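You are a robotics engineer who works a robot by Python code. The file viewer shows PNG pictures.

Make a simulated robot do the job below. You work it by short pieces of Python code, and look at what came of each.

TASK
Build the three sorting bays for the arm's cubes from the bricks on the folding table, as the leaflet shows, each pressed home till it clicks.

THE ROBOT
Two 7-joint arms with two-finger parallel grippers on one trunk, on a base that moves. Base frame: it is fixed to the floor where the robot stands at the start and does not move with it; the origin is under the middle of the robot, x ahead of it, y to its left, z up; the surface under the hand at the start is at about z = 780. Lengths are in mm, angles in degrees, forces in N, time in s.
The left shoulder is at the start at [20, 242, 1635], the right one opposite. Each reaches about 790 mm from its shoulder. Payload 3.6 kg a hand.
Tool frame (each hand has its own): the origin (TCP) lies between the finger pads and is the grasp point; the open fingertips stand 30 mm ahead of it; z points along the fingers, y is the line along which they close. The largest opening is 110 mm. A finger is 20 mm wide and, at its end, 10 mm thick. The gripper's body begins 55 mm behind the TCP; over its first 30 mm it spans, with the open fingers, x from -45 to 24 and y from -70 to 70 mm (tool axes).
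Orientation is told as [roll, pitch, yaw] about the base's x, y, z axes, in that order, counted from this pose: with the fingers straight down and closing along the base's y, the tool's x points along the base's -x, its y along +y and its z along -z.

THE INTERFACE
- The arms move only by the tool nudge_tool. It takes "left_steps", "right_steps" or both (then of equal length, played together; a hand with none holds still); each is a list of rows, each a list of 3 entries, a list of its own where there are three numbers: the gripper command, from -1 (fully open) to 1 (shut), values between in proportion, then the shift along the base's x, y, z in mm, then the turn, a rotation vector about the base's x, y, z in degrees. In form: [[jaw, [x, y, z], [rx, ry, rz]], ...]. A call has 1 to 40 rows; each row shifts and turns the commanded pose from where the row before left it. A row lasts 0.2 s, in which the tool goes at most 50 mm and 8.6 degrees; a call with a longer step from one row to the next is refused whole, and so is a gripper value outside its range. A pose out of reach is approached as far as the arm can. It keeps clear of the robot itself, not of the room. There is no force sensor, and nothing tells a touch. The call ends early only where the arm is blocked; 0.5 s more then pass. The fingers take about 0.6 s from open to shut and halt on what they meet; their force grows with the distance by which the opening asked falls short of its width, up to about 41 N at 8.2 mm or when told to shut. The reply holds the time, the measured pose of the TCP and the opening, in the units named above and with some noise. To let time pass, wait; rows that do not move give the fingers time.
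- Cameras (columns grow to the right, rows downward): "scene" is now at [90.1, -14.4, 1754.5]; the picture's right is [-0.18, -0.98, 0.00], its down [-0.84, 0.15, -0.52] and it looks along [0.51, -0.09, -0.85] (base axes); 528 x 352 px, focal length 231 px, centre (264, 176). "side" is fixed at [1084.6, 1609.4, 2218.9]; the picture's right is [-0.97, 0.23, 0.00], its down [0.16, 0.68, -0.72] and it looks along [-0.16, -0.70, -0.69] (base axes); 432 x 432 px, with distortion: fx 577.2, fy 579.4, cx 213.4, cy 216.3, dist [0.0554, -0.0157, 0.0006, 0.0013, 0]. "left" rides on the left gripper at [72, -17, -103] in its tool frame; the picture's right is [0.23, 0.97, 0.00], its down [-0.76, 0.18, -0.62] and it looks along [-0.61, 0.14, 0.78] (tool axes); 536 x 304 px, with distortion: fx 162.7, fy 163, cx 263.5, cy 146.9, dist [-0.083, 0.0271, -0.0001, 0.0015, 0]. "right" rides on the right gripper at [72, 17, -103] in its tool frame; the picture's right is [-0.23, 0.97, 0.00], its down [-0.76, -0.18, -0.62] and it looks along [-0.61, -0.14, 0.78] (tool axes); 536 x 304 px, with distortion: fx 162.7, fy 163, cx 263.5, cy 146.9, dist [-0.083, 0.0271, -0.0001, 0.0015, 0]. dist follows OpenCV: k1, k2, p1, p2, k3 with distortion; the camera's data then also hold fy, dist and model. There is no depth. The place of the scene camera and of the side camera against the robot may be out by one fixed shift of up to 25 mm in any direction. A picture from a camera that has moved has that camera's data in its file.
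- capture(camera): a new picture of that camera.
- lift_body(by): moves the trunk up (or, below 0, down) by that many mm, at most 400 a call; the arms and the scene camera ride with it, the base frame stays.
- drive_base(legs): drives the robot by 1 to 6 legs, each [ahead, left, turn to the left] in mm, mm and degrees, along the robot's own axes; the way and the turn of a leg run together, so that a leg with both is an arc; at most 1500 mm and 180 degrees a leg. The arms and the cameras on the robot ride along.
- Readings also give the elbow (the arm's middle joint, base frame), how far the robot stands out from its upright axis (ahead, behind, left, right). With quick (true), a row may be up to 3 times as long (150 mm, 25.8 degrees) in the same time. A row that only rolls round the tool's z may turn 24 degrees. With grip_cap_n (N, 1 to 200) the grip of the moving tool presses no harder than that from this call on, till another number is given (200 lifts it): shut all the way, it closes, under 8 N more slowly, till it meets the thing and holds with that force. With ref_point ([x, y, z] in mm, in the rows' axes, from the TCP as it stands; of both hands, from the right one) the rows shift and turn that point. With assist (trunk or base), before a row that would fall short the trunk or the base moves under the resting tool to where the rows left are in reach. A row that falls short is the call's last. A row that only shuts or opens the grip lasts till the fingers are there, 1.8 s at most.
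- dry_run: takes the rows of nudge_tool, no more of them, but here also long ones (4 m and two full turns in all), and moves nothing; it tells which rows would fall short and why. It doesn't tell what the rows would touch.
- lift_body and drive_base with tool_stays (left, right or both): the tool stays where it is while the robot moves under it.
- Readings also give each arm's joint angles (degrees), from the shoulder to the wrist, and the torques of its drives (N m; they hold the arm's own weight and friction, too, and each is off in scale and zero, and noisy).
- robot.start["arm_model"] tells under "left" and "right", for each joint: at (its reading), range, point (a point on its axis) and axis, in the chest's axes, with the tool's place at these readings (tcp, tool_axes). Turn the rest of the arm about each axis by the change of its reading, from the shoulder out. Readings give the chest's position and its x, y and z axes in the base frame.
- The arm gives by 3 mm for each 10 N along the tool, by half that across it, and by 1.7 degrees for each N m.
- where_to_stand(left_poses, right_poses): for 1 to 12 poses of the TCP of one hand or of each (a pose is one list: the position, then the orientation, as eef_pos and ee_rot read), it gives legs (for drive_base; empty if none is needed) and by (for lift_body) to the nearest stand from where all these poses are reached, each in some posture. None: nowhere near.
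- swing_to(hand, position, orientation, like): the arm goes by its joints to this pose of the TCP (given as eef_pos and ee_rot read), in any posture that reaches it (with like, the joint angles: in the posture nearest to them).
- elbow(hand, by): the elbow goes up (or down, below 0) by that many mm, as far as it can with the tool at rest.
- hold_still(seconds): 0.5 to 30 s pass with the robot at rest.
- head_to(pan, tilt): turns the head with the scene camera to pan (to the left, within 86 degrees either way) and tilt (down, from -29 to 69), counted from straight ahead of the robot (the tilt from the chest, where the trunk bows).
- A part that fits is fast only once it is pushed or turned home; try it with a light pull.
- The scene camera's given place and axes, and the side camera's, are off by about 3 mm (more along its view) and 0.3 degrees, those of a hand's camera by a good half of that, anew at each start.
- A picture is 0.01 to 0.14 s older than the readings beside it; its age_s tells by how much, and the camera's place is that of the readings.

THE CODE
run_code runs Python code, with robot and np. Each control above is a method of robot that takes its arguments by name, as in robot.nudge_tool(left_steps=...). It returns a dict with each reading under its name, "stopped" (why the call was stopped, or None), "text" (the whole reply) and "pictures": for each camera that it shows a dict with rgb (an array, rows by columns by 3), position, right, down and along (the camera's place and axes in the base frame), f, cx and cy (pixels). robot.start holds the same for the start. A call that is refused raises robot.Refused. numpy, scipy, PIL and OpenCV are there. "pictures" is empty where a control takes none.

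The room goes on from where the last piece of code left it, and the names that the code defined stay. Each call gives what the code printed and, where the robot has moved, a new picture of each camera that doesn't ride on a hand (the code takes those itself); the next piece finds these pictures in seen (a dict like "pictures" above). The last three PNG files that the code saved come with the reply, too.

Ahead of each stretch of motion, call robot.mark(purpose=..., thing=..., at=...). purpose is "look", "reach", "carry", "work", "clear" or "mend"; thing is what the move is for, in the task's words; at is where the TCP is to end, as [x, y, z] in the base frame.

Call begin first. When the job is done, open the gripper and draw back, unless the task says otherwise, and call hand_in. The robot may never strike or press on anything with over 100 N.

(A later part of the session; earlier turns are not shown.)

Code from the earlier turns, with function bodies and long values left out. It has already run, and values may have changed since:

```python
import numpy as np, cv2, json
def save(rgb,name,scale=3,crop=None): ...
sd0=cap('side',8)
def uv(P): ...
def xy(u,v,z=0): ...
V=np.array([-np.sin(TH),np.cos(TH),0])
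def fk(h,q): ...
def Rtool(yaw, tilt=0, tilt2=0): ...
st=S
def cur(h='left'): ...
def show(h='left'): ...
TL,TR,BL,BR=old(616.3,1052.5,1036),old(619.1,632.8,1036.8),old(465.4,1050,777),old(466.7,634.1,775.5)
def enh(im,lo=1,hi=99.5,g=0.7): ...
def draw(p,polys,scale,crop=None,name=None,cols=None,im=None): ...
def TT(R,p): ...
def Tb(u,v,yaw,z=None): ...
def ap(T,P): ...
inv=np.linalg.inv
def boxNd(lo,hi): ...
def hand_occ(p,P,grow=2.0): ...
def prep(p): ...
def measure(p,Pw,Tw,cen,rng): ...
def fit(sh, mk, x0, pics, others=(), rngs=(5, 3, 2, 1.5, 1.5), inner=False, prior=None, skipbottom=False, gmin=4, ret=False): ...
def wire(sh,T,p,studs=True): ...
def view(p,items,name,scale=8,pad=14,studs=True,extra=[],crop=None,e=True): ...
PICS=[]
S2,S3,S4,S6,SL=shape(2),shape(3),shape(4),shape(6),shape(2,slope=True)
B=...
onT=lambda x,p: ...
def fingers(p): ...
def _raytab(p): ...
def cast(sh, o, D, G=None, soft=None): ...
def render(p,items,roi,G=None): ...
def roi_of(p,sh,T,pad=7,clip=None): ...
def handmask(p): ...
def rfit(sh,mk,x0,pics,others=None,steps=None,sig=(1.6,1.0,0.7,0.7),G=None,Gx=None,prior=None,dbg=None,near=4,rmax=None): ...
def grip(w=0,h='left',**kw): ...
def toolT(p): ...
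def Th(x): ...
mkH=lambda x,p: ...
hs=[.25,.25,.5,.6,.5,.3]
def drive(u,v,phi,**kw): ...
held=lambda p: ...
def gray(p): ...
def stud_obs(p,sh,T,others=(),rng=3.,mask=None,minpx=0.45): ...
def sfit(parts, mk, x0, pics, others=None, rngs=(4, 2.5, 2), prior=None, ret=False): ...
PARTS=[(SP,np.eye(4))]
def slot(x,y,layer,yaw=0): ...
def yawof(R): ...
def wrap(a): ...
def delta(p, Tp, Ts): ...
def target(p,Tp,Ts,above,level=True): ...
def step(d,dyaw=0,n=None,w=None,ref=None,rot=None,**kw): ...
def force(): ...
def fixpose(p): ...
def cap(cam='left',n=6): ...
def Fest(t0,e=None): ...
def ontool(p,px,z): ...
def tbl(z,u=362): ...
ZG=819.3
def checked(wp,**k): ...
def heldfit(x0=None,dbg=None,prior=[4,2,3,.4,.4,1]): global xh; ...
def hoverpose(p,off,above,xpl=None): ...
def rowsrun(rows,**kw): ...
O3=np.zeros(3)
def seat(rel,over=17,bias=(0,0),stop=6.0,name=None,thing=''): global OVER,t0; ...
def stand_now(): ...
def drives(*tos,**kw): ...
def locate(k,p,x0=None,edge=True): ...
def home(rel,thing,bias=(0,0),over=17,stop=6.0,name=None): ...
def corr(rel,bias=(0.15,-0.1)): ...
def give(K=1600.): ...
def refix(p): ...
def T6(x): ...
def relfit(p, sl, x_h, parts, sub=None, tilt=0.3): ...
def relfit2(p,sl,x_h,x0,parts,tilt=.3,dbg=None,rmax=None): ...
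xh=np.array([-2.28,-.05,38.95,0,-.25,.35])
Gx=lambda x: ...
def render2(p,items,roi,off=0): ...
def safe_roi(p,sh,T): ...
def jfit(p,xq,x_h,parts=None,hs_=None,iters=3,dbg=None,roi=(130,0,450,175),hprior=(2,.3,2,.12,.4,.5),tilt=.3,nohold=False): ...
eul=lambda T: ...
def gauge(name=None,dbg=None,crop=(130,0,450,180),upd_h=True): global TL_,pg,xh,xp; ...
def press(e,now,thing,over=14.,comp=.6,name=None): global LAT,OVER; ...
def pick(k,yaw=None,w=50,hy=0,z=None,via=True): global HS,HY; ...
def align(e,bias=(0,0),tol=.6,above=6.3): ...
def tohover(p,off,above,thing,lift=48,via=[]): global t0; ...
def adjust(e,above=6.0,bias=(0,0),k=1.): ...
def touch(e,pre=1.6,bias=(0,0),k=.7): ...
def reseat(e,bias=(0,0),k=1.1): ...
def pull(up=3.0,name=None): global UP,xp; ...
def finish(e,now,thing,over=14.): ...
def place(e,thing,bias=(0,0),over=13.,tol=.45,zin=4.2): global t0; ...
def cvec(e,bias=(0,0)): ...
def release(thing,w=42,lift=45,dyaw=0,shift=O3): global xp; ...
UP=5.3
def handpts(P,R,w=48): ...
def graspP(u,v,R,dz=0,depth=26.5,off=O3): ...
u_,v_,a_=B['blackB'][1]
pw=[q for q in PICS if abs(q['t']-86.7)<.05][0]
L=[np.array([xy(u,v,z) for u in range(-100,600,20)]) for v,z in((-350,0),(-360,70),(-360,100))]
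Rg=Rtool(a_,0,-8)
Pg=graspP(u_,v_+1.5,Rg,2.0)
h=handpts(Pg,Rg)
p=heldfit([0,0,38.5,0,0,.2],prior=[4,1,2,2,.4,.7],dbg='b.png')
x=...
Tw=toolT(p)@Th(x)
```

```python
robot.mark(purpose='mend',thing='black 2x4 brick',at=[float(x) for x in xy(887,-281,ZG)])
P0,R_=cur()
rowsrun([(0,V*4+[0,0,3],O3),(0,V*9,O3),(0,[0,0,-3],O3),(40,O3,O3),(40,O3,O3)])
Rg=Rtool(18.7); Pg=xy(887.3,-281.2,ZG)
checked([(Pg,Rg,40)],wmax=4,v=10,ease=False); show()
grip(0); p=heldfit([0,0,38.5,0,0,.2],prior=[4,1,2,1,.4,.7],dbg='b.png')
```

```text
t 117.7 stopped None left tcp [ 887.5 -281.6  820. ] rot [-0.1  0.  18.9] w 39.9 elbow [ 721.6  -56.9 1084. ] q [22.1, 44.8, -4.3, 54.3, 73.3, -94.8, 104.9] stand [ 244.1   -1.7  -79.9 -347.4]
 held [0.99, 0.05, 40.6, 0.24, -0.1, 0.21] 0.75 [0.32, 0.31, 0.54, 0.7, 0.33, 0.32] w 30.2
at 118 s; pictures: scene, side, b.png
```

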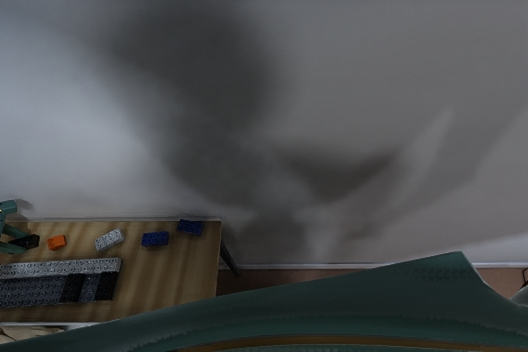

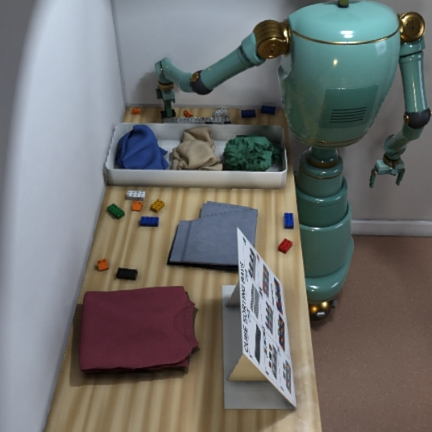

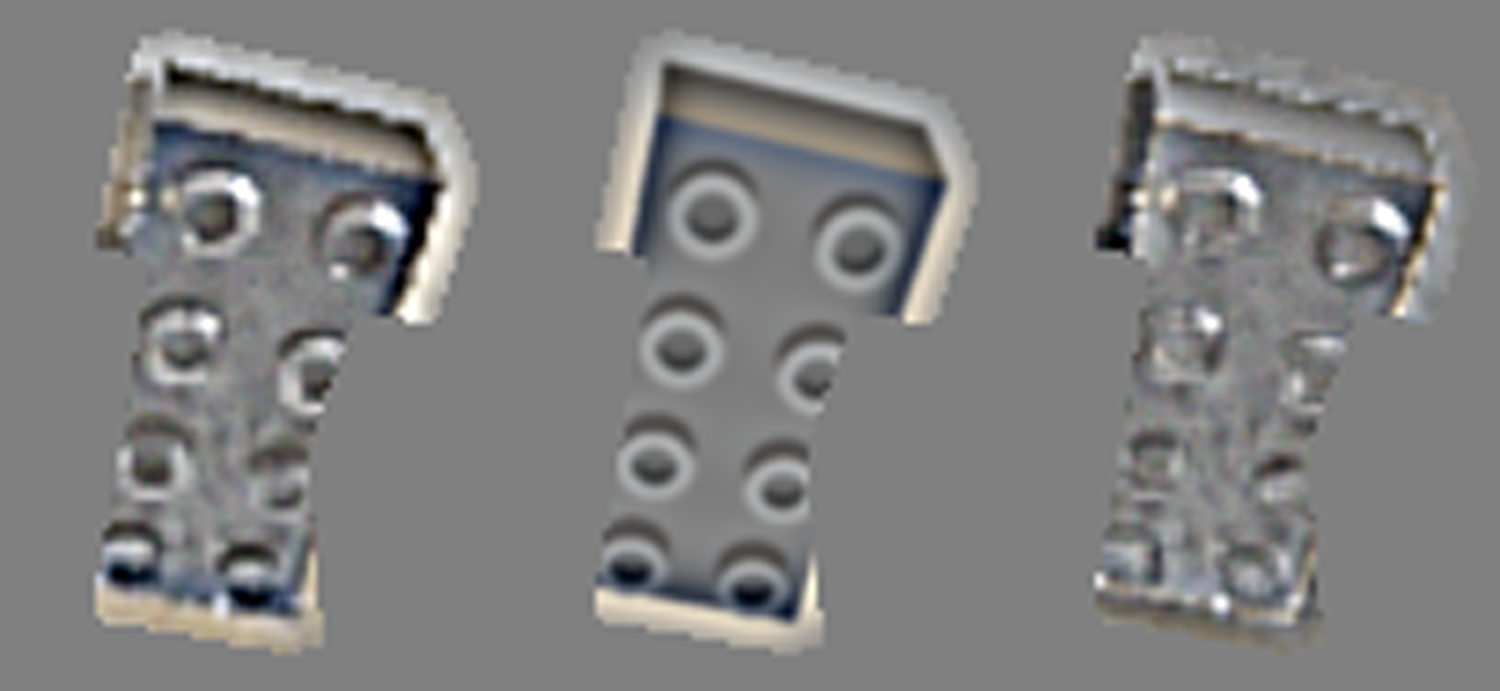

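```python
xp=np.array([752.8,-187.2,3.1,777.6]); SLOT=slot(128,16,0,-90)
e=tohover(p,(0,2.5),11,'black 2x4 brick',lift=42,via=[(xy(885,-240,880),Rtool(0),0)])
assert np.abs(e[:2]).max()<5
ok,e=place(e,'black 2x4 brick',bias=(0.1,-.2))
```

```text
t 122.2 stopped None left tcp [ 880.3 -160.7  839.3] rot [  0.1  -0.1 -86.5] w 30.2 elbow [ 731.1   75.8 1102.4] q [-14.4, 52.7, 14.9, 80.9, 83.7, -93.5, 4.5] stand [ 244.1   -1.5  -79.9 -347.7]
 OFF [-0.03, 1.4, 12.02, 0.2] tilt [ 0.1 -0.1] held [1.16, -0.02, 40.33, -0.0, -0.14, 0.27] plate [ 753.4 -183.9    3.   777.9] 54 {'r2': 0.76, 'last': 0.07, 'sd': [0.07, 0.11, 0.23, 0.26, 0.12, 0.43]} tcp [ 880.3 -160.7  839.3] [  0.1  -0.1 -86.5] F -0.0
 OFF [0.04, -0.37, 5.98, -0.34] tilt [-0.  -0.1] held [1.16, -0.01, 40.07, 0.0, -0.36, 0.25] plate [ 753.8 -185.5    3.1  777.7] 52 {'r2': 0.76, 'last': 0.12, 'sd': [0.07, 0.11, 0.23, 0.26, 0.12, 0.42]} tcp [ 880.8 -164.1  832.8] [  0.1   0.  -87. ] F -0.1
 OFF [0.34, -0.46, 2.8, -0.11] tilt [-0.2 -0.1] held [1.13, 0.01, 40.2, 0.0, -0.43, 0.26] plate [ 752.5 -185.5    3.   778.4] 50 {'r2': 0.78, 'last': 0.06, 'sd': [0.07, 0.1, 0.2, 0.25, 0.12, 0.4]} tcp [ 879.9 -164.5  830.5] [  0.1   0.  -86.9] F 2.5
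 OFF [0.4, -0.36, -0.33, -0.1] tilt [-0.4 -0.6] held [1.13, 0.02, 40.11, 0.0, -0.52, 0.3] plate [ 753.1 -184.6    2.9  777.1] 47 {'r2': 0.78, 'last': 0.1, 'sd': [0.07, 0.1, 0.2, 0.15, 0.11, 0.28]} tcp [ 880.2 -163.3  825.9] [  0.5  -0.3 -86.9] F 28.9
 fell 4.6 over 12.7
 OFF [0.65, -0.04, 0.75, 0.0] tilt [-0.2 -0.2] held [1.08, 0.01, 40.12, 0.01, -0.59, 0.3] plate [ 754.6 -183.1    2.6  778.3] 48 {'r2': 0.78, 'last': 0.17, 'sd': [0.07, 0.11, 0.21, 0.23, 0.12, 0.36]} tcp [ 882.2 -162.6  829.5] [  0.4   0.2 -87.1] F -1.9
 rose 3.6
CHECK
at 126 s; pictures: scene, side, a.png
```

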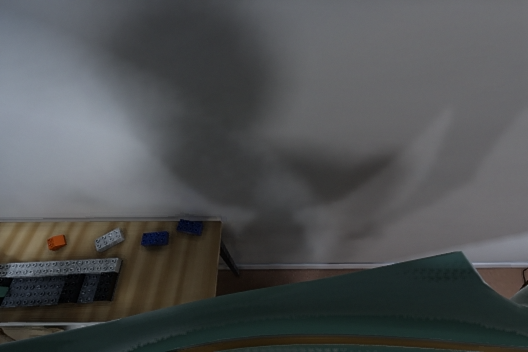

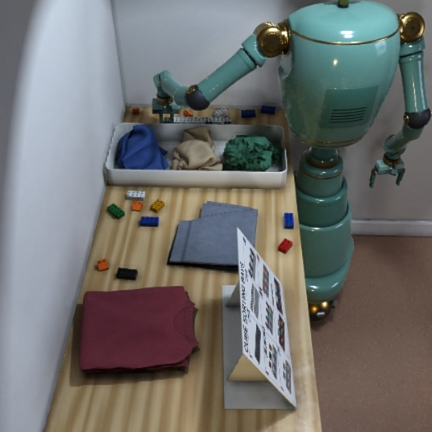

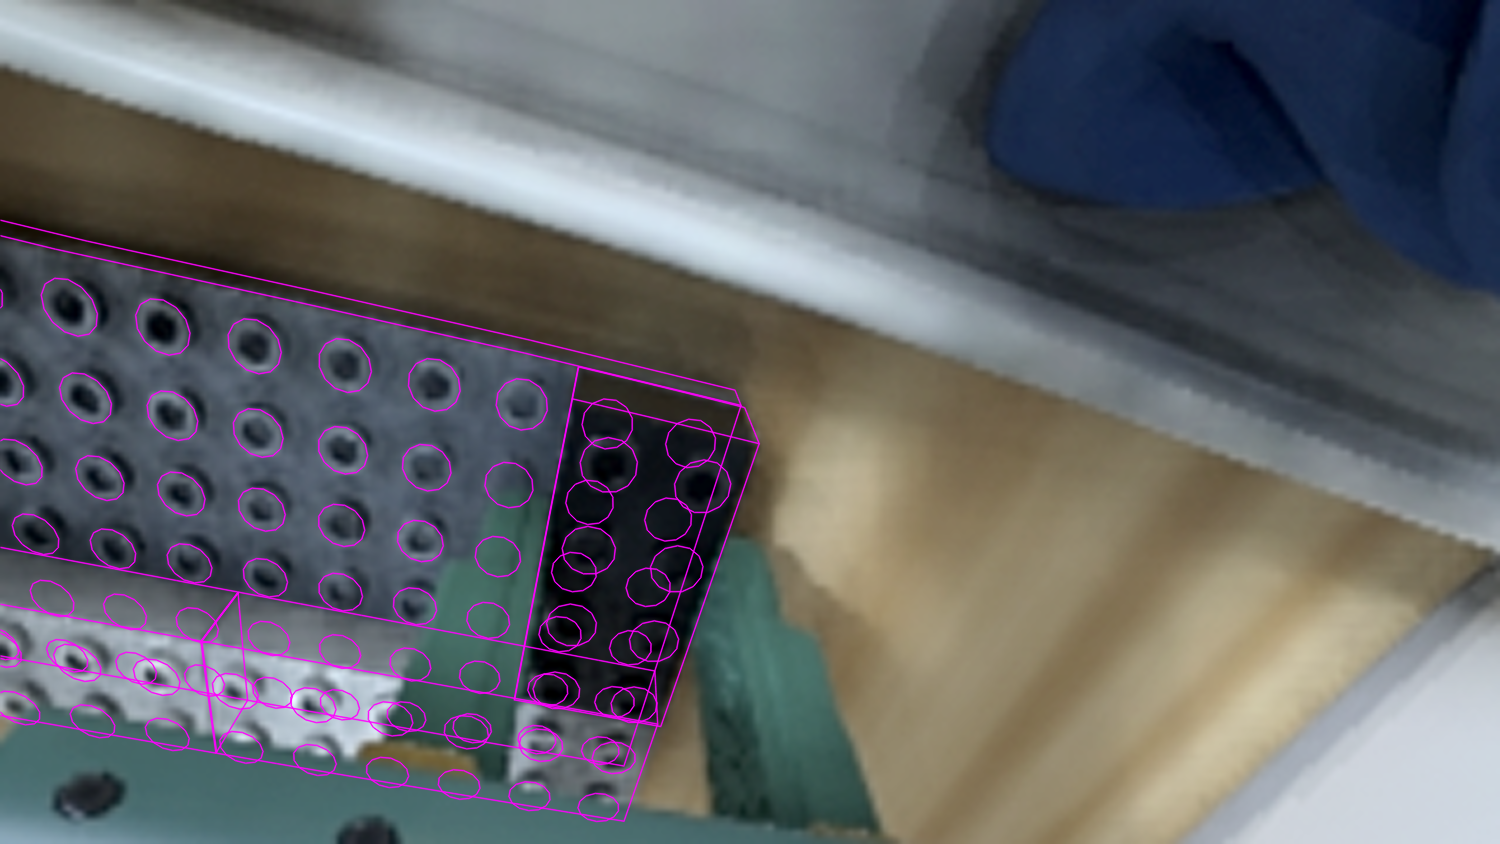

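```python
Tp,h,Tl,i=jfit(pg,xp,xh,tilt=3,iters=5); print((Tl[:3,3]-SLOT[:3,3]).round(2),eul(Tp).round(2).tolist(),eul(Tl@inv(TT(SLOT[:3,:3],O3))).round(2).tolist(),uv(ap(Tp,[[144,0,0],[-144,0,0]])),i)
pp=PICS[-2]; Tp,h,Tl,i=jfit(pp,[753.1,-184.6,2.9,777.1],xh,tilt=3,iters=4); print((Tl[:3,3]-SLOT[:3,3]).round(2),eul(Tp).round(2).tolist(),eul(Tl@inv(TT(SLOT[:3,:3],O3))).round(2).tolist(),uv(ap(Tp,[[144,0,0],[-144,0,0]])),i)
```

```text
[ 0.5 -0.2  0.3] [-0.17, -0.39, -12.63] [-0.26, -0.0, -0.09] [[ 898.7 -176.4  779.7]
 [ 611.  -189.8  777.8]] {'r2': 0.78, 'last': 0.09, 'sd': [0.07, 0.11, 0.22, 0.22, 0.12, 0.36]}
[ 0.4 -0.4 -0.3] [-0.6, 0.05, -12.35] [-0.31, -0.54, -0.16] [[ 896.9 -177.3  776.7]
 [ 609.2 -192.1  776.9]] {'r2': 0.78, 'last': 0.06, 'sd': [0.07, 0.1, 0.2, 0.16, 0.12, 0.29]}
at 126 s; pictures: none, as the robot has not moved
```

```python
_jfit0=jfit
TILT=.5
def jfit(p,xq,x_h,**k):
    k.setdefault('tilt',TILT); return _jfit0(p,xq,x_h,**k)
_pull0=pull
def pull(up=3.0,name=None):
    global TILT
    TILT=3
    try: return _pull0(up,name)
    finally: TILT=.5
up=release('black 2x4 brick',w=41,lift=40)
robot.mark(purpose='reach',thing='last black 2x4 brick',at=[float(x) for x in xy(935.6,635.8,ZG)])
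checked([up,(xy(885,-150,945),Rtool(-65),46),(xy(925,70,962),Rtool(-6),52)]); show()
drives((241,385,-80)); show()
p=cap()
for k in('blackA','orA','green'):
    try: locate(k,p)
    except Exception: print(k,'not seen')
_=view(p,[(B[k][0],Tb(*B[k][1])) for k in('blackA','orA','green')],'a.png',pad=40)
```

```text
released w 41.6
t 130.9 stopped None left tcp [926.1  71.4 960. ] rot [-0.1  0.1 -6.1] w 51.5 elbow [ 672.2  215.1 1149.1] q [-50.5, 39.6, 68.9, 90.9, 101.3, -114.2, 66.0] stand [ 244.1   -1.9  -79.9 -348.2]
t 133.6 stopped None left tcp [921.5 452.6 962.3] rot [-0.1  0.2 -6.4] w 51.5 elbow [ 667.6  594.9 1147.5] q [-50.6, 39.6, 68.9, 91.0, 101.4, -114.3, 66.1] stand [ 239.8  382.5  -79.8 -349.3]
blackA [([934.8, 633.8, -5.9], 0.9), ([934.8, 633.8, -6.0], 0.9)] [0.32, 0.26, 0.66]
orA [([1019.1, 598.1, -67.2], 0.82), ([1019.0, 598.2, -65.5], 0.81)] [0.63, 0.77, 1.88]
green [([1017.6, 340.9, -43.7], 0.91), ([1017.6, 340.7, -43.8], 0.91)] [0.71, 0.73, 1.06]
at 134 s; pictures: scene, side, a.png
```

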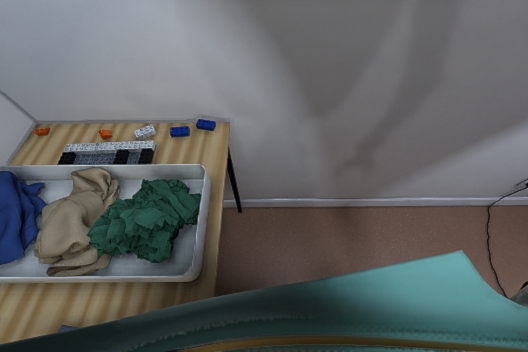

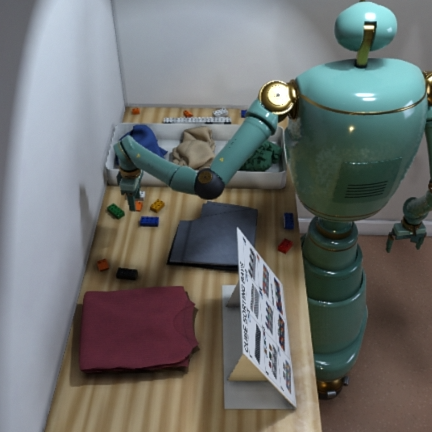

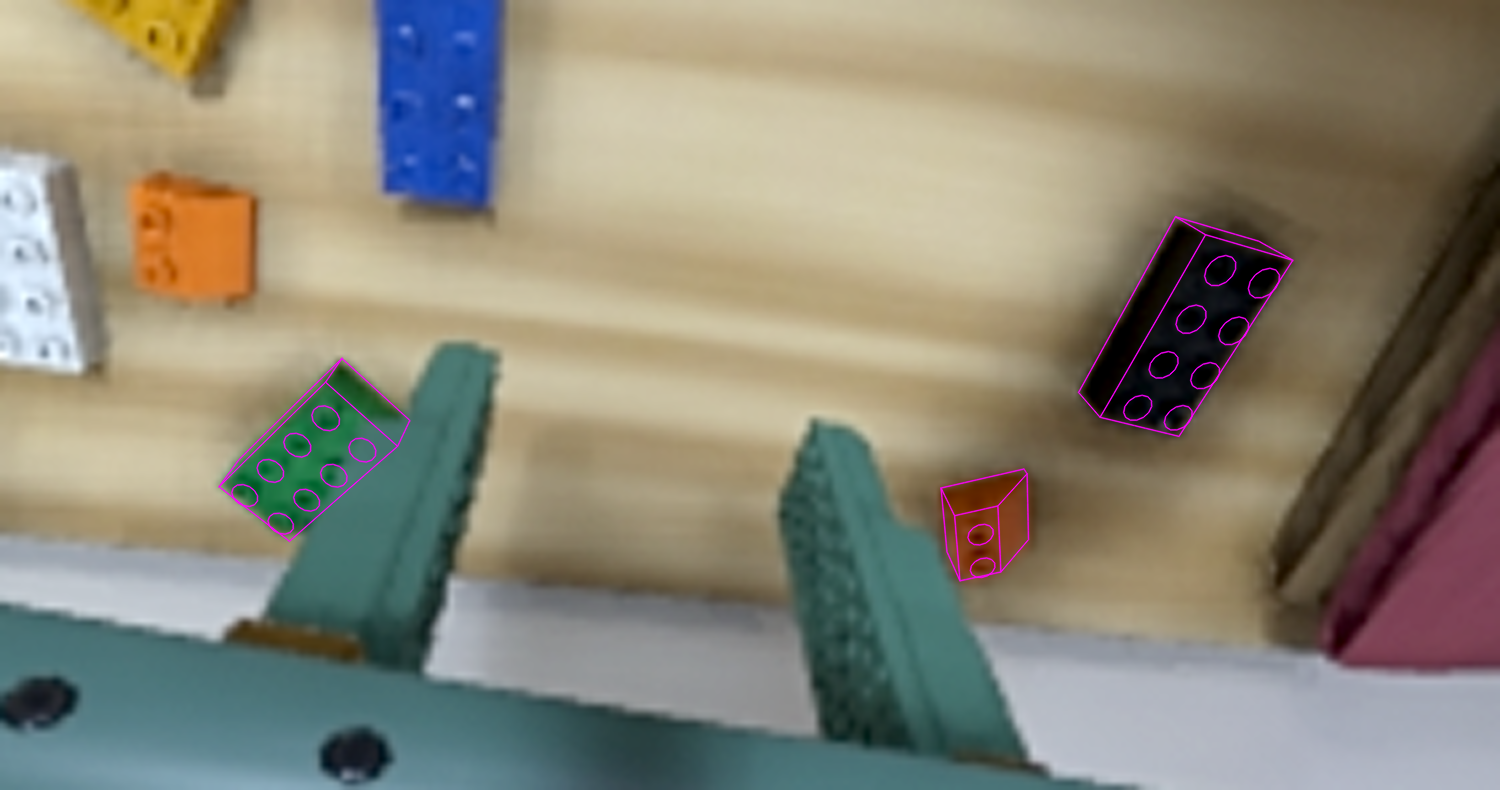

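```python
for k in('orB','w4A','blueA'): locate(k,p,x0=(954,256,-2) if k=='w4A' else None)
def leafdist():
    Rc=np.array(st['chest axes']).T; pts=uv(fk('left',np.array(st['left_joint angles']))[2]@Rc.T+st['chest position'])
    arm=np.vstack([np.linspace(pts[1],pts[3],30),np.linspace(pts[3],pts[5],30)])
    a,b,c=uv([TR,TL,BR]); E=np.vstack([np.linspace(a,b,40),np.linspace(a,c,40)])
    return round(float(np.linalg.norm(arm[:,None]-E[None],axis=2).min()))
u_,v_,a_=B['blackA'][1]
checked([(xy(u_,v_,862),Rtool(a_),50)],v=42); show(); print('leaflet',leafdist())
assert leafdist()>85
p=cap(); locate('blackA',p)
p=pick('blackA',via=False); print('leaflet',leafdist())
```

```text
orB [([943.6, 312.0, -98.2], 0.81), ([943.5, 311.4, -98.2], 0.84)] [0.29, 0.28, 1.32]
w4A [([955.6, 254.5, -3.4], 0.87), ([955.6, 254.5, -3.4], 0.87)] [0.26, 0.19, 0.48]
blueA [([889.2, 390.9, -0.9], 0.87), ([889.1, 390.9, -0.9], 0.87)] [0.37, 0.19, 0.43]
t 135.3 stopped None left tcp [935.  633.9 859.5] rot [-0.2 -0.1 -6. ] w 50.6 elbow [ 657.6  586.5 1121.6] q [-43.8, 35.9, 74.7, 51.6, 85.3, -94.3, 17.5] stand [ 239.4  383.2  -79.8 -347.6]
leaflet 125
blackA [([935.0, 634.4, -6.5], 0.81), ([935.1, 634.4, -6.6], 0.81)] [0.18, 0.13, 0.29]
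t 136.1 stopped None left tcp [934.8 635.5 820.4] rot [ 0.3 -0.1 -6. ] w 50.6 elbow [ 670.5  564.  1109. ] q [-38.3, 38.7, 71.0, 40.4, 80.5, -86.1, 9.6] stand [ 239.4  383.1  -79.8 -347.6]
 held [-0.23, -0.06, 40.19, 0.01, 0.03, 0.11] 0.71 [0.36, 0.18, 0.59, 0.15, 0.33, 0.32] w 30.3
leaflet 141
at 137 s; pictures: scene, side, b.png
```

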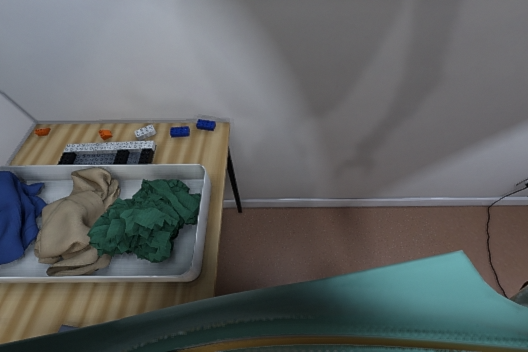

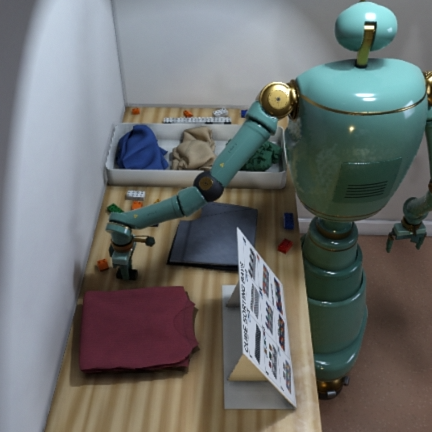

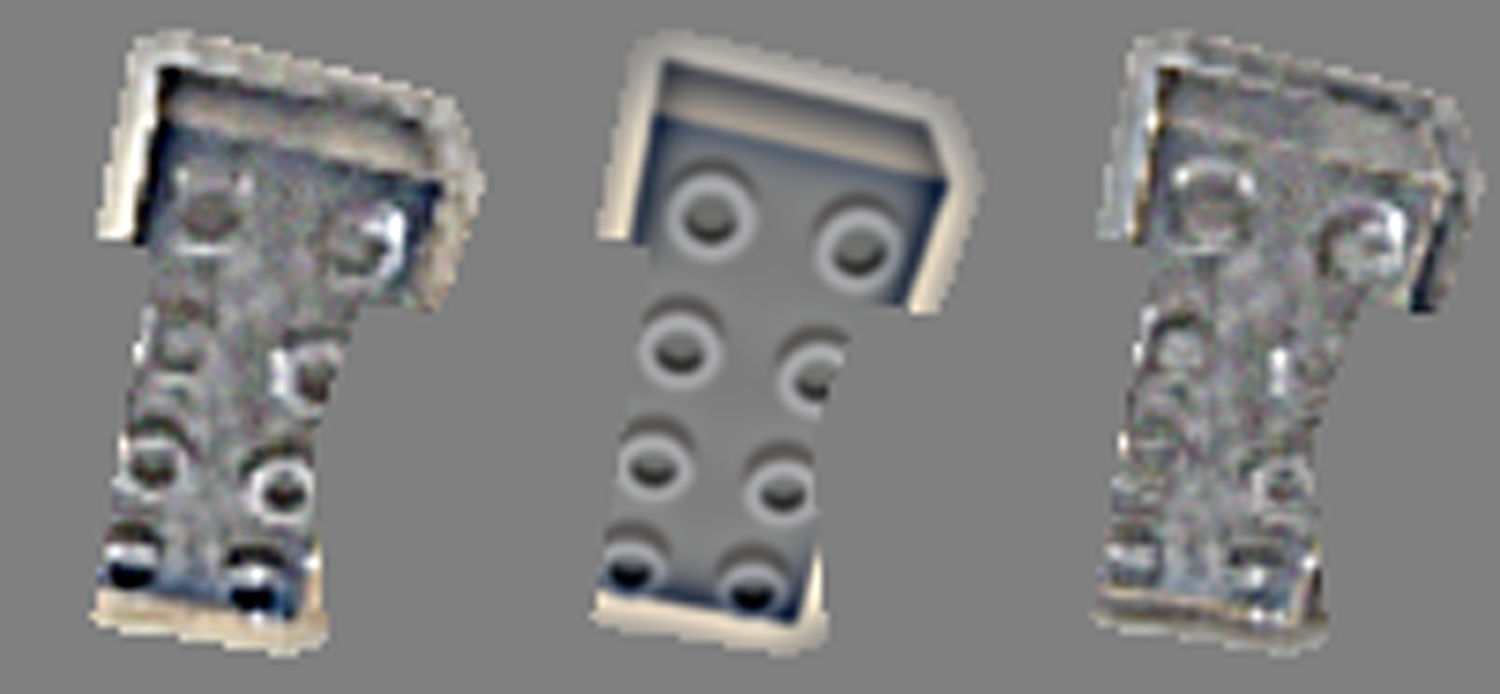

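```python
def plate_from(p):
    global xp
    xq,i=sfit(PARTS,lambda x,p:Tb(*x),xp,[p],others=held,prior=[10,10,3,3]); print('plate',xq,i)
    if i['n']>=10 and np.abs(xq-xp).max()<6: xp=np.r_[xq[:3],777.6]
xp=np.array([754.4,-184.0,2.7,777.6]); SLOT=slot(48,16,0,-90)
robot.mark(purpose='carry',thing='black 2x4 brick',at=[float(x) for x in xy(801,-166,827)])
P0,R_=cur()
checked([(P0+[0,0,45],R_,0),(xy(900,440,945),Rtool(-32),0),(xy(800,70,955),Rtool(-87),0)],blend=45); show()
drives((242,150,-80)); show()
p=cap(); plate_from(p)
e=tohover(p,(0,2.5),11,'black 2x4 brick',lift=0)
assert np.abs(e[:2]).max()<5
ok,e=place(e,'black 2x4 brick',bias=(0.15,-.3))
```

```text
t 141.3 stopped None left tcp [800.   70.5 957.2] rot [ -0.1  -0.3 -86.7] w 30.3 elbow [ 759.7  355.3 1136.2] q [20.7, 59.3, -13.6, 90.3, 99.4, -116.3, 39.2] stand [ 239.6  382.4  -79.8 -347.1]
t 144.0 stopped None left tcp [ 801.2 -158.9  956.6] rot [ -0.1  -0.3 -86.8] w 30.3 elbow [ 761.5  126.1 1137.4] q [20.7, 59.2, -13.6, 90.2, 99.4, -116.3, 39.1] stand [ 242.2  154.6  -80.3 -347.1]
plate [ 751.9 -183.6    2.7  779. ] {'n': 55, 'med': 0.38, 'sd': [0.15, 0.17, 0.08, 0.35]}
t 146.0 stopped None left tcp [ 798.1 -164.9  838.2] rot [  0.1   0.  -87.2] w 30.3 elbow [ 723.2  109.6 1084.1] q [19.8, 47.2, -16.6, 74.0, 79.8, -99.4, 22.2] stand [ 241.6  154.3  -80.3 -347.4]
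 OFF [-1.0, -0.53, 9.86, -0.38] tilt [-0.1 -0.1] held [-1.38, 0.02, 41.74, 0.01, -0.41, 0.18] plate [ 752.1 -184.3    3.   777.8] 54 {'r2': 0.76, 'last': 0.04, 'sd': [0.05, 0.06, 0.08, 0.26, 0.13, 0.41]} tcp [ 798.1 -164.9  838.2] [  0.1   0.  -87.2] F -0.0
 OFF [-0.53, 0.28, 6.91, -0.46] tilt [-0.4 -0.2] held [-1.4, -0.02, 41.51, 0.0, -0.66, 0.28] plate [ 753.8 -184.7    2.7  778.6] 54 {'r2': 0.76, 'last': 0.06, 'sd': [0.06, 0.06, 0.08, 0.27, 0.13, 0.43]} tcp [ 800.2 -164.8  836. ] [  0.2   0.  -87.5] F -0.1
 OFF [0.02, -0.21, 5.85, 0.08] tilt [-0.5 -0.1] held [-1.5, 0.01, 41.66, 0.0, -0.82, 0.25] plate [ 752.5 -184.3    2.9  777.5] 52 {'r2': 0.75, 'last': 0.07, 'sd': [0.06, 0.06, 0.08, 0.28, 0.13, 0.45]} tcp [ 799.4 -164.6  834.2] [  0.2   0.  -86.8] F -0.4
 OFF [0.37, -1.07, 2.5, -0.22] tilt [-0.7 -0.1] held [-1.51, -0.0, 41.57, 0.0, -0.92, 0.27] plate [ 753.4 -184.     2.9  778.7] 53 {'r2': 0.76, 'last': 0.03, 'sd': [0.05, 0.06, 0.07, 0.28, 0.13, 0.42]} tcp [ 800.7 -165.1  832. ] [  0.2   0.  -87. ] F 0.4
 OFF [0.31, -0.74, -0.74, -0.19] tilt [-0.9 -0.7] held [-1.1, -0.01, 41.21, 0.01, -0.64, 0.27] plate [ 753.9 -184.1    2.9  776.8] 49 {'r2': 0.78, 'last': 0.07, 'sd': [0.05, 0.06, 0.07, 0.2, 0.12, 0.29]} tcp [ 800.9 -165.   826.4] [  0.6  -0.4 -87. ] F 25.3
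 fell 5.6 over 12.3
 OFF [0.37, -0.61, -0.62, -0.25] tilt [-0.6 -0.4] held [-1.01, -0.02, 41.09, 0.01, -0.56, 0.31] plate [ 753.8 -184.6    3.   782.1] 51 {'r2': 0.76, 'last': 0.05, 'sd': [0.06, 0.06, 0.07, 0.18, 0.13, 0.29]} tcp [ 801.  -165.8  831.7] [  0.3   0.1 -86.9] F -2.2
 rose 5.3
HOLDS
at 150 s; pictures: scene, side, a.png
```

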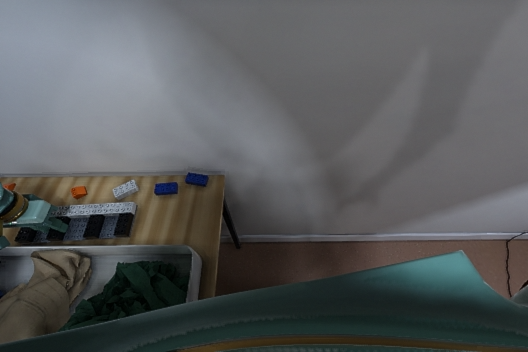

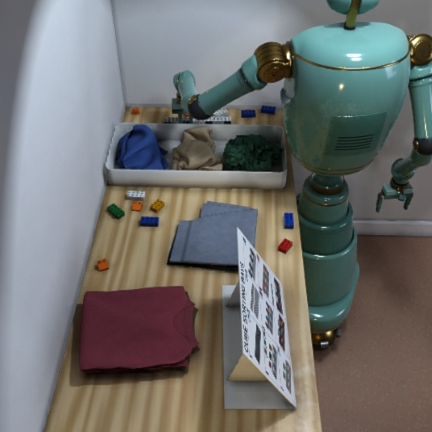

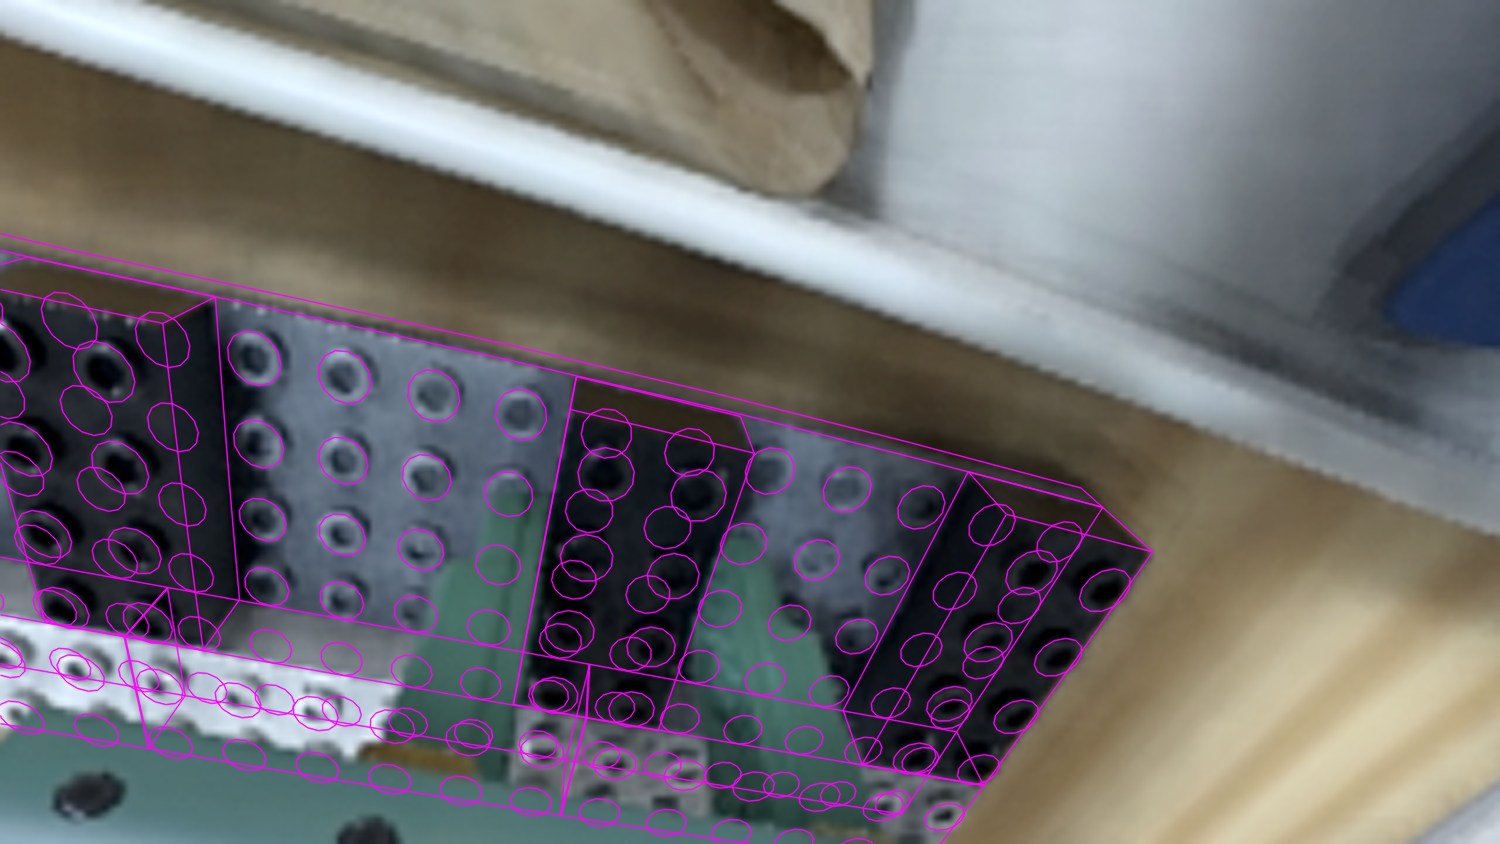

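```python
import inspect
HP=0.
_jf=_jfit0
def jfit(p,xq,x_h,**k):
    k.setdefault('tilt',TILT); k.setdefault('hprior',(2,.3,2,.12,.25,.5)); x_h=np.array(x_h,float).copy()
    x_h[4]=HP+(x_h[4]-HP)*.3
    return _jf(p,xq,x_h,**k)
def finish(e,now,thing,over=14.):
    r1=press(e,now,thing,over=over)
    if r1[2]>1.3: print('NOT HOME'); return False
    r2=pull(2.4,'a.png'); ok=(r2[2]-r1[2]<1.0) and UP>1.8; print('HOLDS' if ok else 'CHECK'); return ok
up=release('black 2x4 brick',w=41,lift=40)
u_,v_,a_=B['yellow'][1]; a_=58.5
robot.mark(purpose='reach',thing='yellow 2x3 brick',at=[float(x) for x in xy(u_,v_,ZG)])
checked([up,(xy(810,-140,945),Rtool(-70),44),(xy(860,255,945),Rtool(40),50),(xy(u_,v_,866),Rtool(a_),50)],blend=40); show()
p=cap(); locate('yellow',p)
_=view(p,[(B[k][0],Tb(*B[k][1])) for k in('yellow',)],'a.png',pad=50)
```

```text
released w 41.1
t 156.3 stopped None left tcp [869.8 313.3 865.8] rot [ 0.1  0.3 58.6] w 50.4 elbow [ 587.   370.1 1086. ] q [-41.8, 20.8, 70.9, 87.2, 83.8, -107.0, 108.5] stand [ 240.5  154.9  -80.3 -346.5]
yellow [([872.9, 307.8, 58.5], 0.59), ([873.0, 307.8, 58.6], 0.59)] [0.23, 0.23, 0.75]
at 156 s; pictures: scene, side, a.png
```

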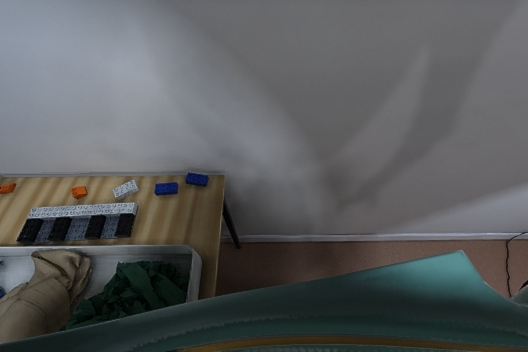

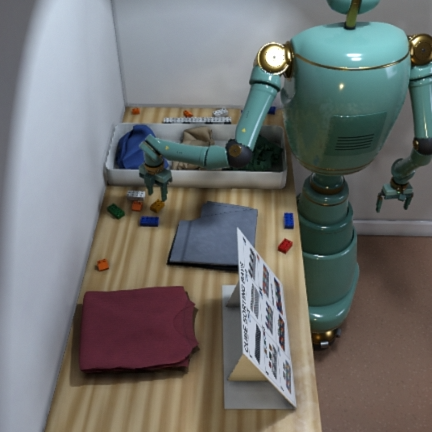

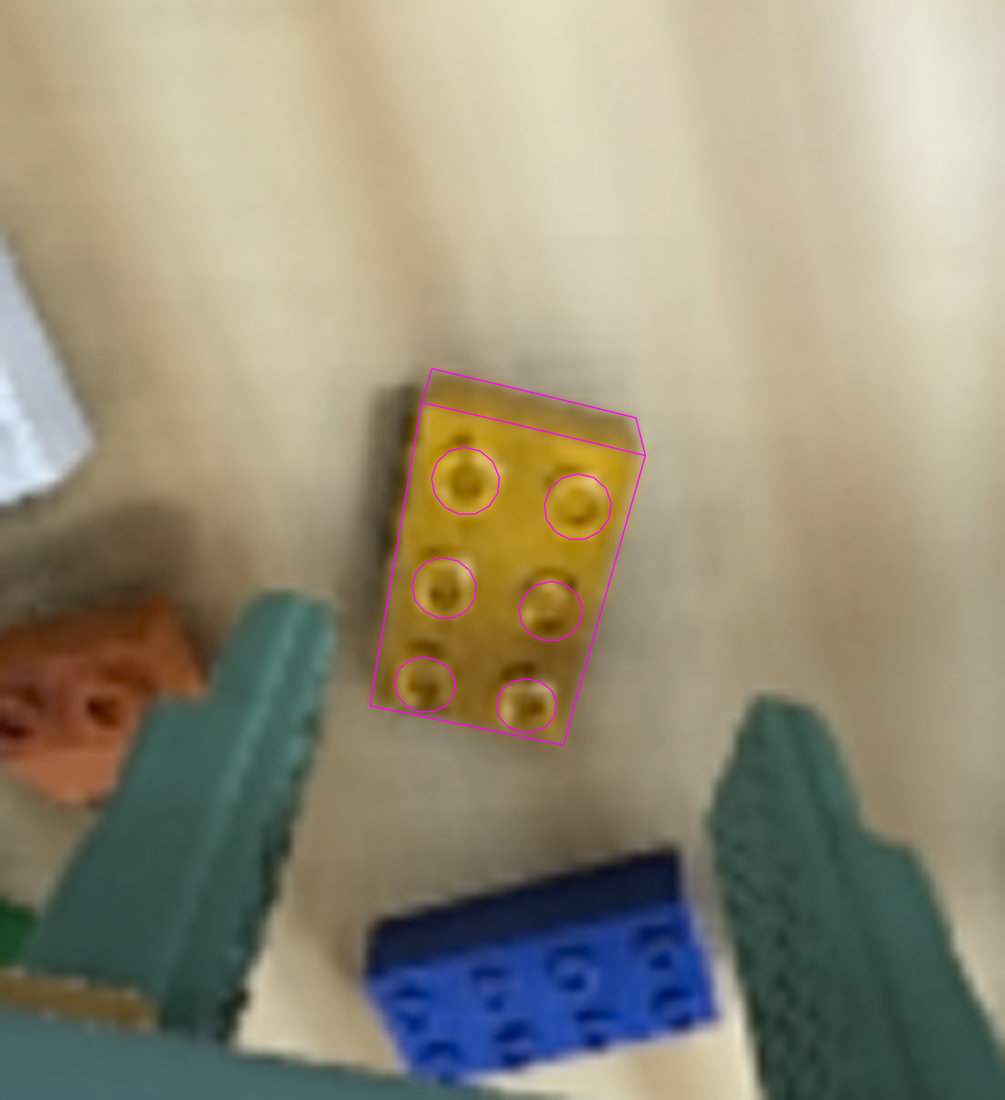

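```python
p=pick('yellow',via=False); assert 28<st['left_grip_width']<33
SLOT=slot(-88,-32,1,0)
e=tohover(p,(0,0),11,'yellow 2x3 brick',lift=50,via=[(xy(850,265,950),Rtool(48),0),(xy(700,-165,950),Rtool(6),0)])
_=jfit(pg,xp,xh,dbg='c.png',iters=1)
```

```text
t 157.1 stopped None left tcp [872.1 305.5 818.3] rot [ 0.  -0.4 58.6] w 50.4 elbow [ 592.   351.5 1066.5] q [-36.7, 21.1, 67.0, 79.7, 75.5, -98.9, 102.3] stand [ 240.5  155.   -80.3 -346.5]
 held [-1.0, 0.02, 39.64, 0.01, -0.04, 0.26] 0.72 [0.45, 0.19, 0.78, 0.15, 0.35, 0.39] w 30.4
t 162.3 stopped None left tcp [ 666.2 -221.7  857.9] rot [-0.3  0.   3.3] w 30.4 elbow [ 678.5   68.6 1050.5] q [24.6, 35.5, -22.4, 86.2, 77.4, -114.3, 136.8] stand [ 242.6  154.7  -80.3 -347.8]
 OFF [2.63, 2.56, 11.67, -0.0] tilt [ 0.1 -0.1] held [-0.86, 0.08, 39.62, 0.01, -0.06, 0.4] plate [ 750.8 -188.3    2.9  778.6] 17 {'r2': 0.74, 'last': 0.13, 'sd': [0.1, 0.09, 0.29, 0.33, 0.13, 0.54]} tcp [ 666.2 -221.7  857.9] [-0.3  0.   3.3] F -0.0
at 162 s; pictures: scene, side, b.png, a.png, c.png
```

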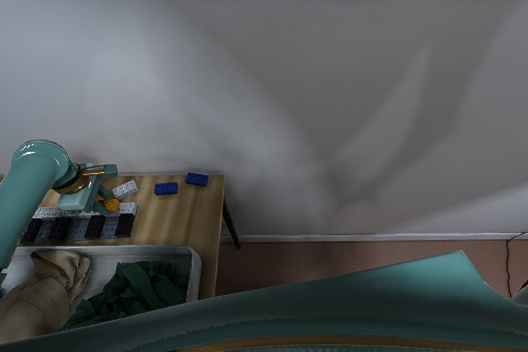

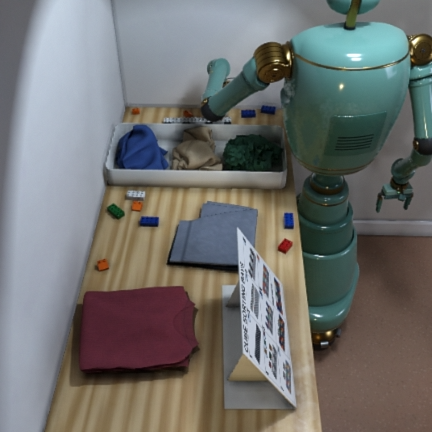

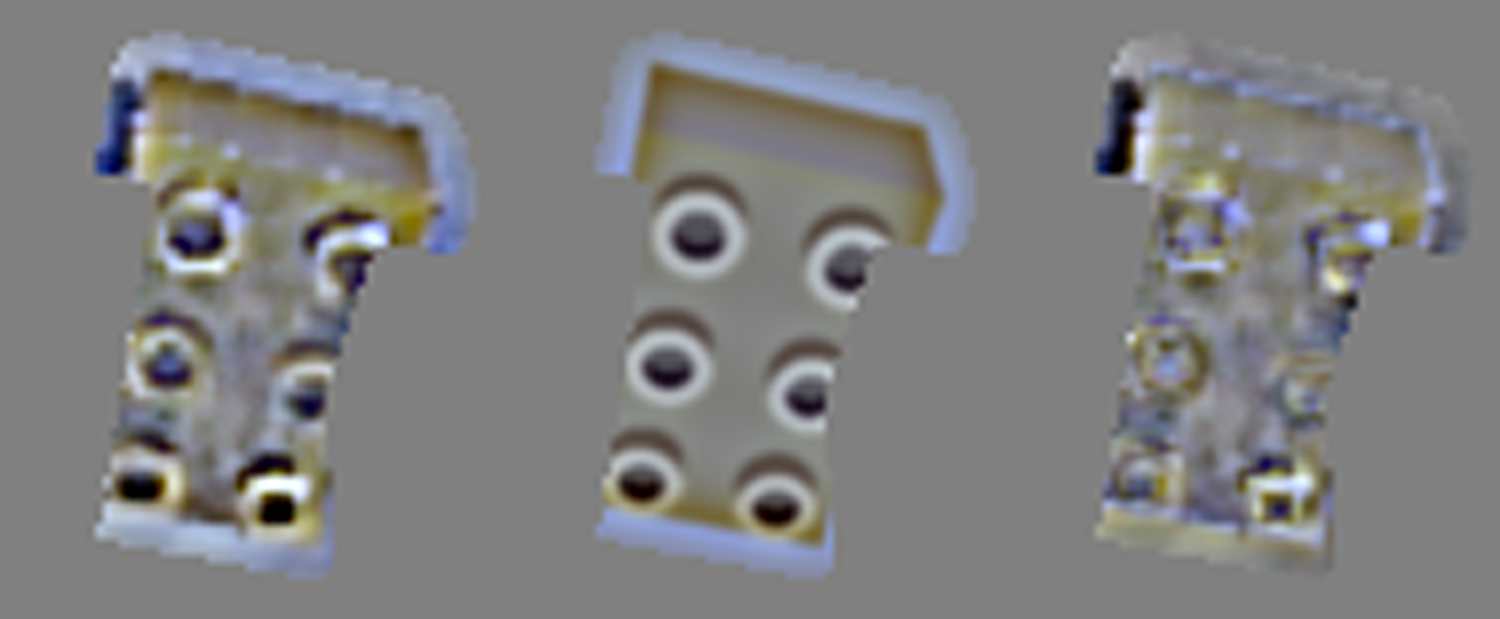

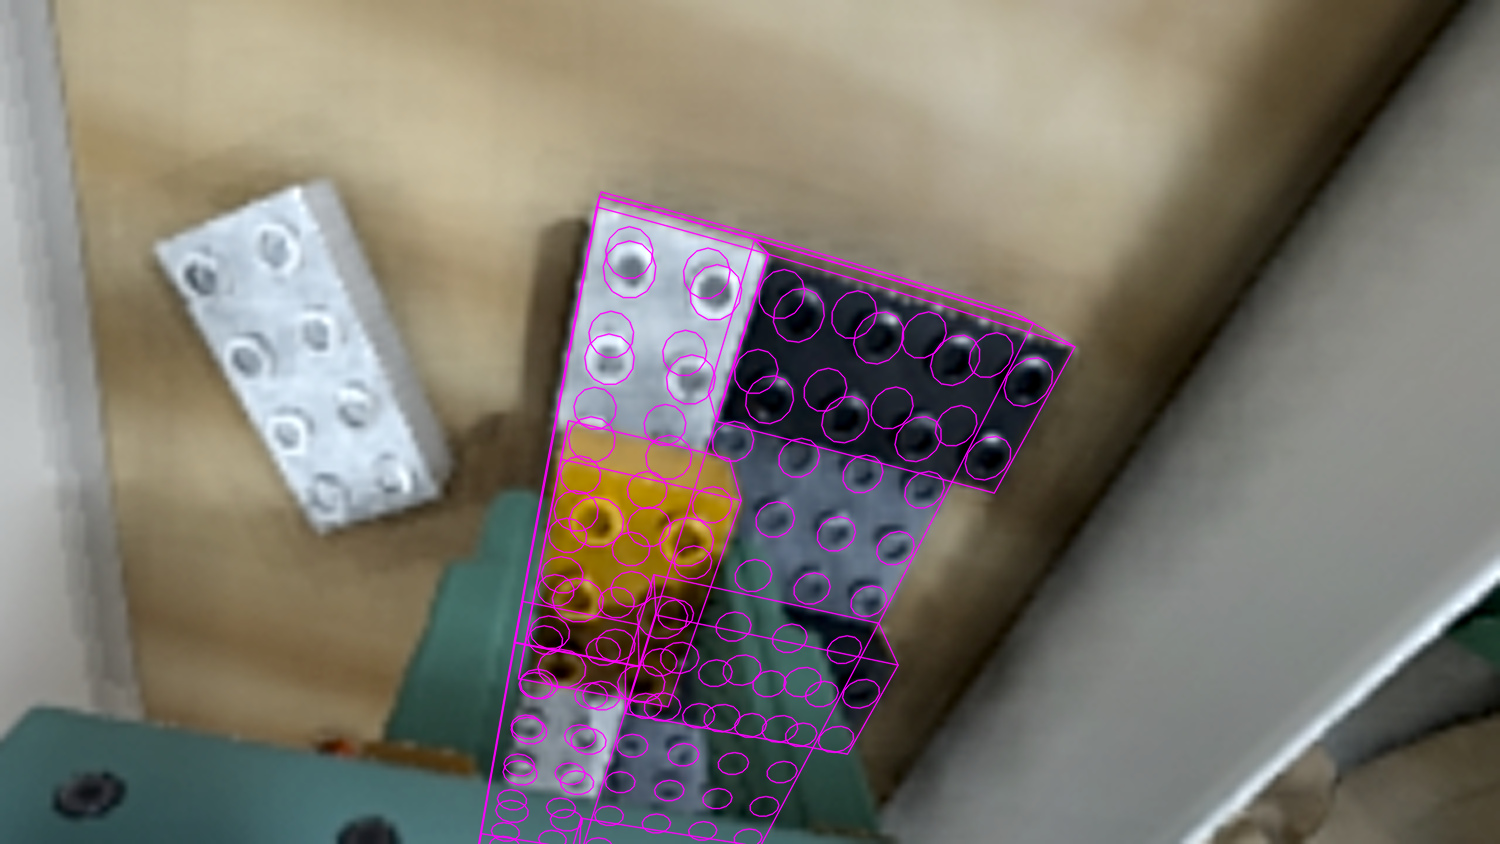

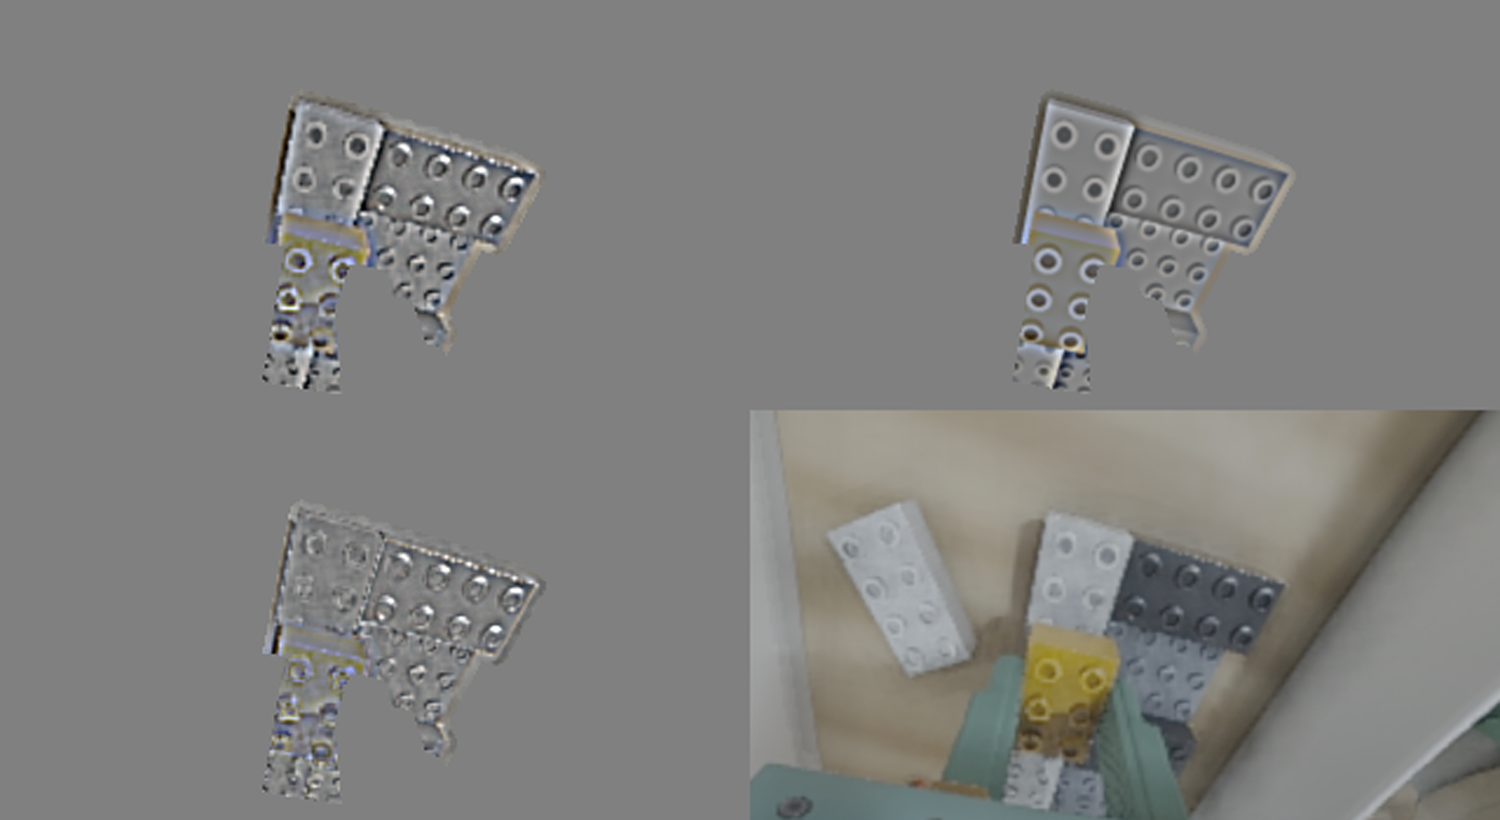

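```python
ok,e=place(e,'yellow 2x3 brick',bias=(0.3,0.05),over=12)
```

```text
OFF [1.2, -0.18, 6.26, -0.6] tilt [0.3 0. ] held [-0.97, 0.11, 39.71, 0.01, -0.11, 0.52] plate [ 751.7 -187.9    3.1  777.4] 17 {'r2': 0.76, 'last': 0.16, 'sd': [0.1, 0.1, 0.27, 0.33, 0.13, 0.55]} tcp [ 665.6 -224.4  852. ] [-0.2 -0.1  3. ] F -0.2
 OFF [0.13, -0.16, 7.26, -0.05] tilt [0.3 0.2] held [-0.9, 0.11, 39.58, 0.0, -0.12, 0.61] plate [ 752.1 -188.5    2.6  777.9] 16 {'r2': 0.76, 'last': 0.18, 'sd': [0.1, 0.1, 0.27, 0.32, 0.13, 0.54]} tcp [ 664.8 -224.4  852.7] [-0.2  0.1  3.2] F -0.8
 OFF [0.78, 0.1, 2.78, -0.21] tilt [0.2 0.1] held [-0.88, 0.12, 39.63, 0.01, -0.08, 0.65] plate [ 749.9 -188.     2.8  778.3] 16 {'r2': 0.76, 'last': 0.19, 'sd': [0.1, 0.1, 0.26, 0.35, 0.14, 0.59]} tcp [ 663.4 -223.9  848.9] [-0.2  0.1  3.2] F 2.7
 OFF [0.65, 0.12, -0.82, -0.46] tilt [-0.5 -0.4] held [-0.85, 0.12, 39.67, 0.0, -0.09, 0.63] plate [ 751.  -186.8    2.9  777. ] 15 {'r2': 0.76, 'last': 0.11, 'sd': [0.1, 0.08, 0.25, 0.23, 0.13, 0.43]} tcp [ 664.1 -222.6  844.2] [-0.8 -0.5  3.1] F 29.3
 fell 4.7 over 11.2
 OFF [0.61, 0.19, -1.17, -0.41] tilt [0.1 0.1] held [-0.78, 0.11, 39.57, 0.0, -0.08, 0.61] plate [ 749.2 -186.9    3.1  780.1] 15 {'r2': 0.75, 'last': 0.13, 'sd': [0.1, 0.09, 0.28, 0.24, 0.13, 0.45]} tcp [ 663.3 -223.1  847.2] [-0.3  0.4  3.3] F -0.4
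 rose 3.0
HOLDS
at 167 s; pictures: scene, side, a.png
```

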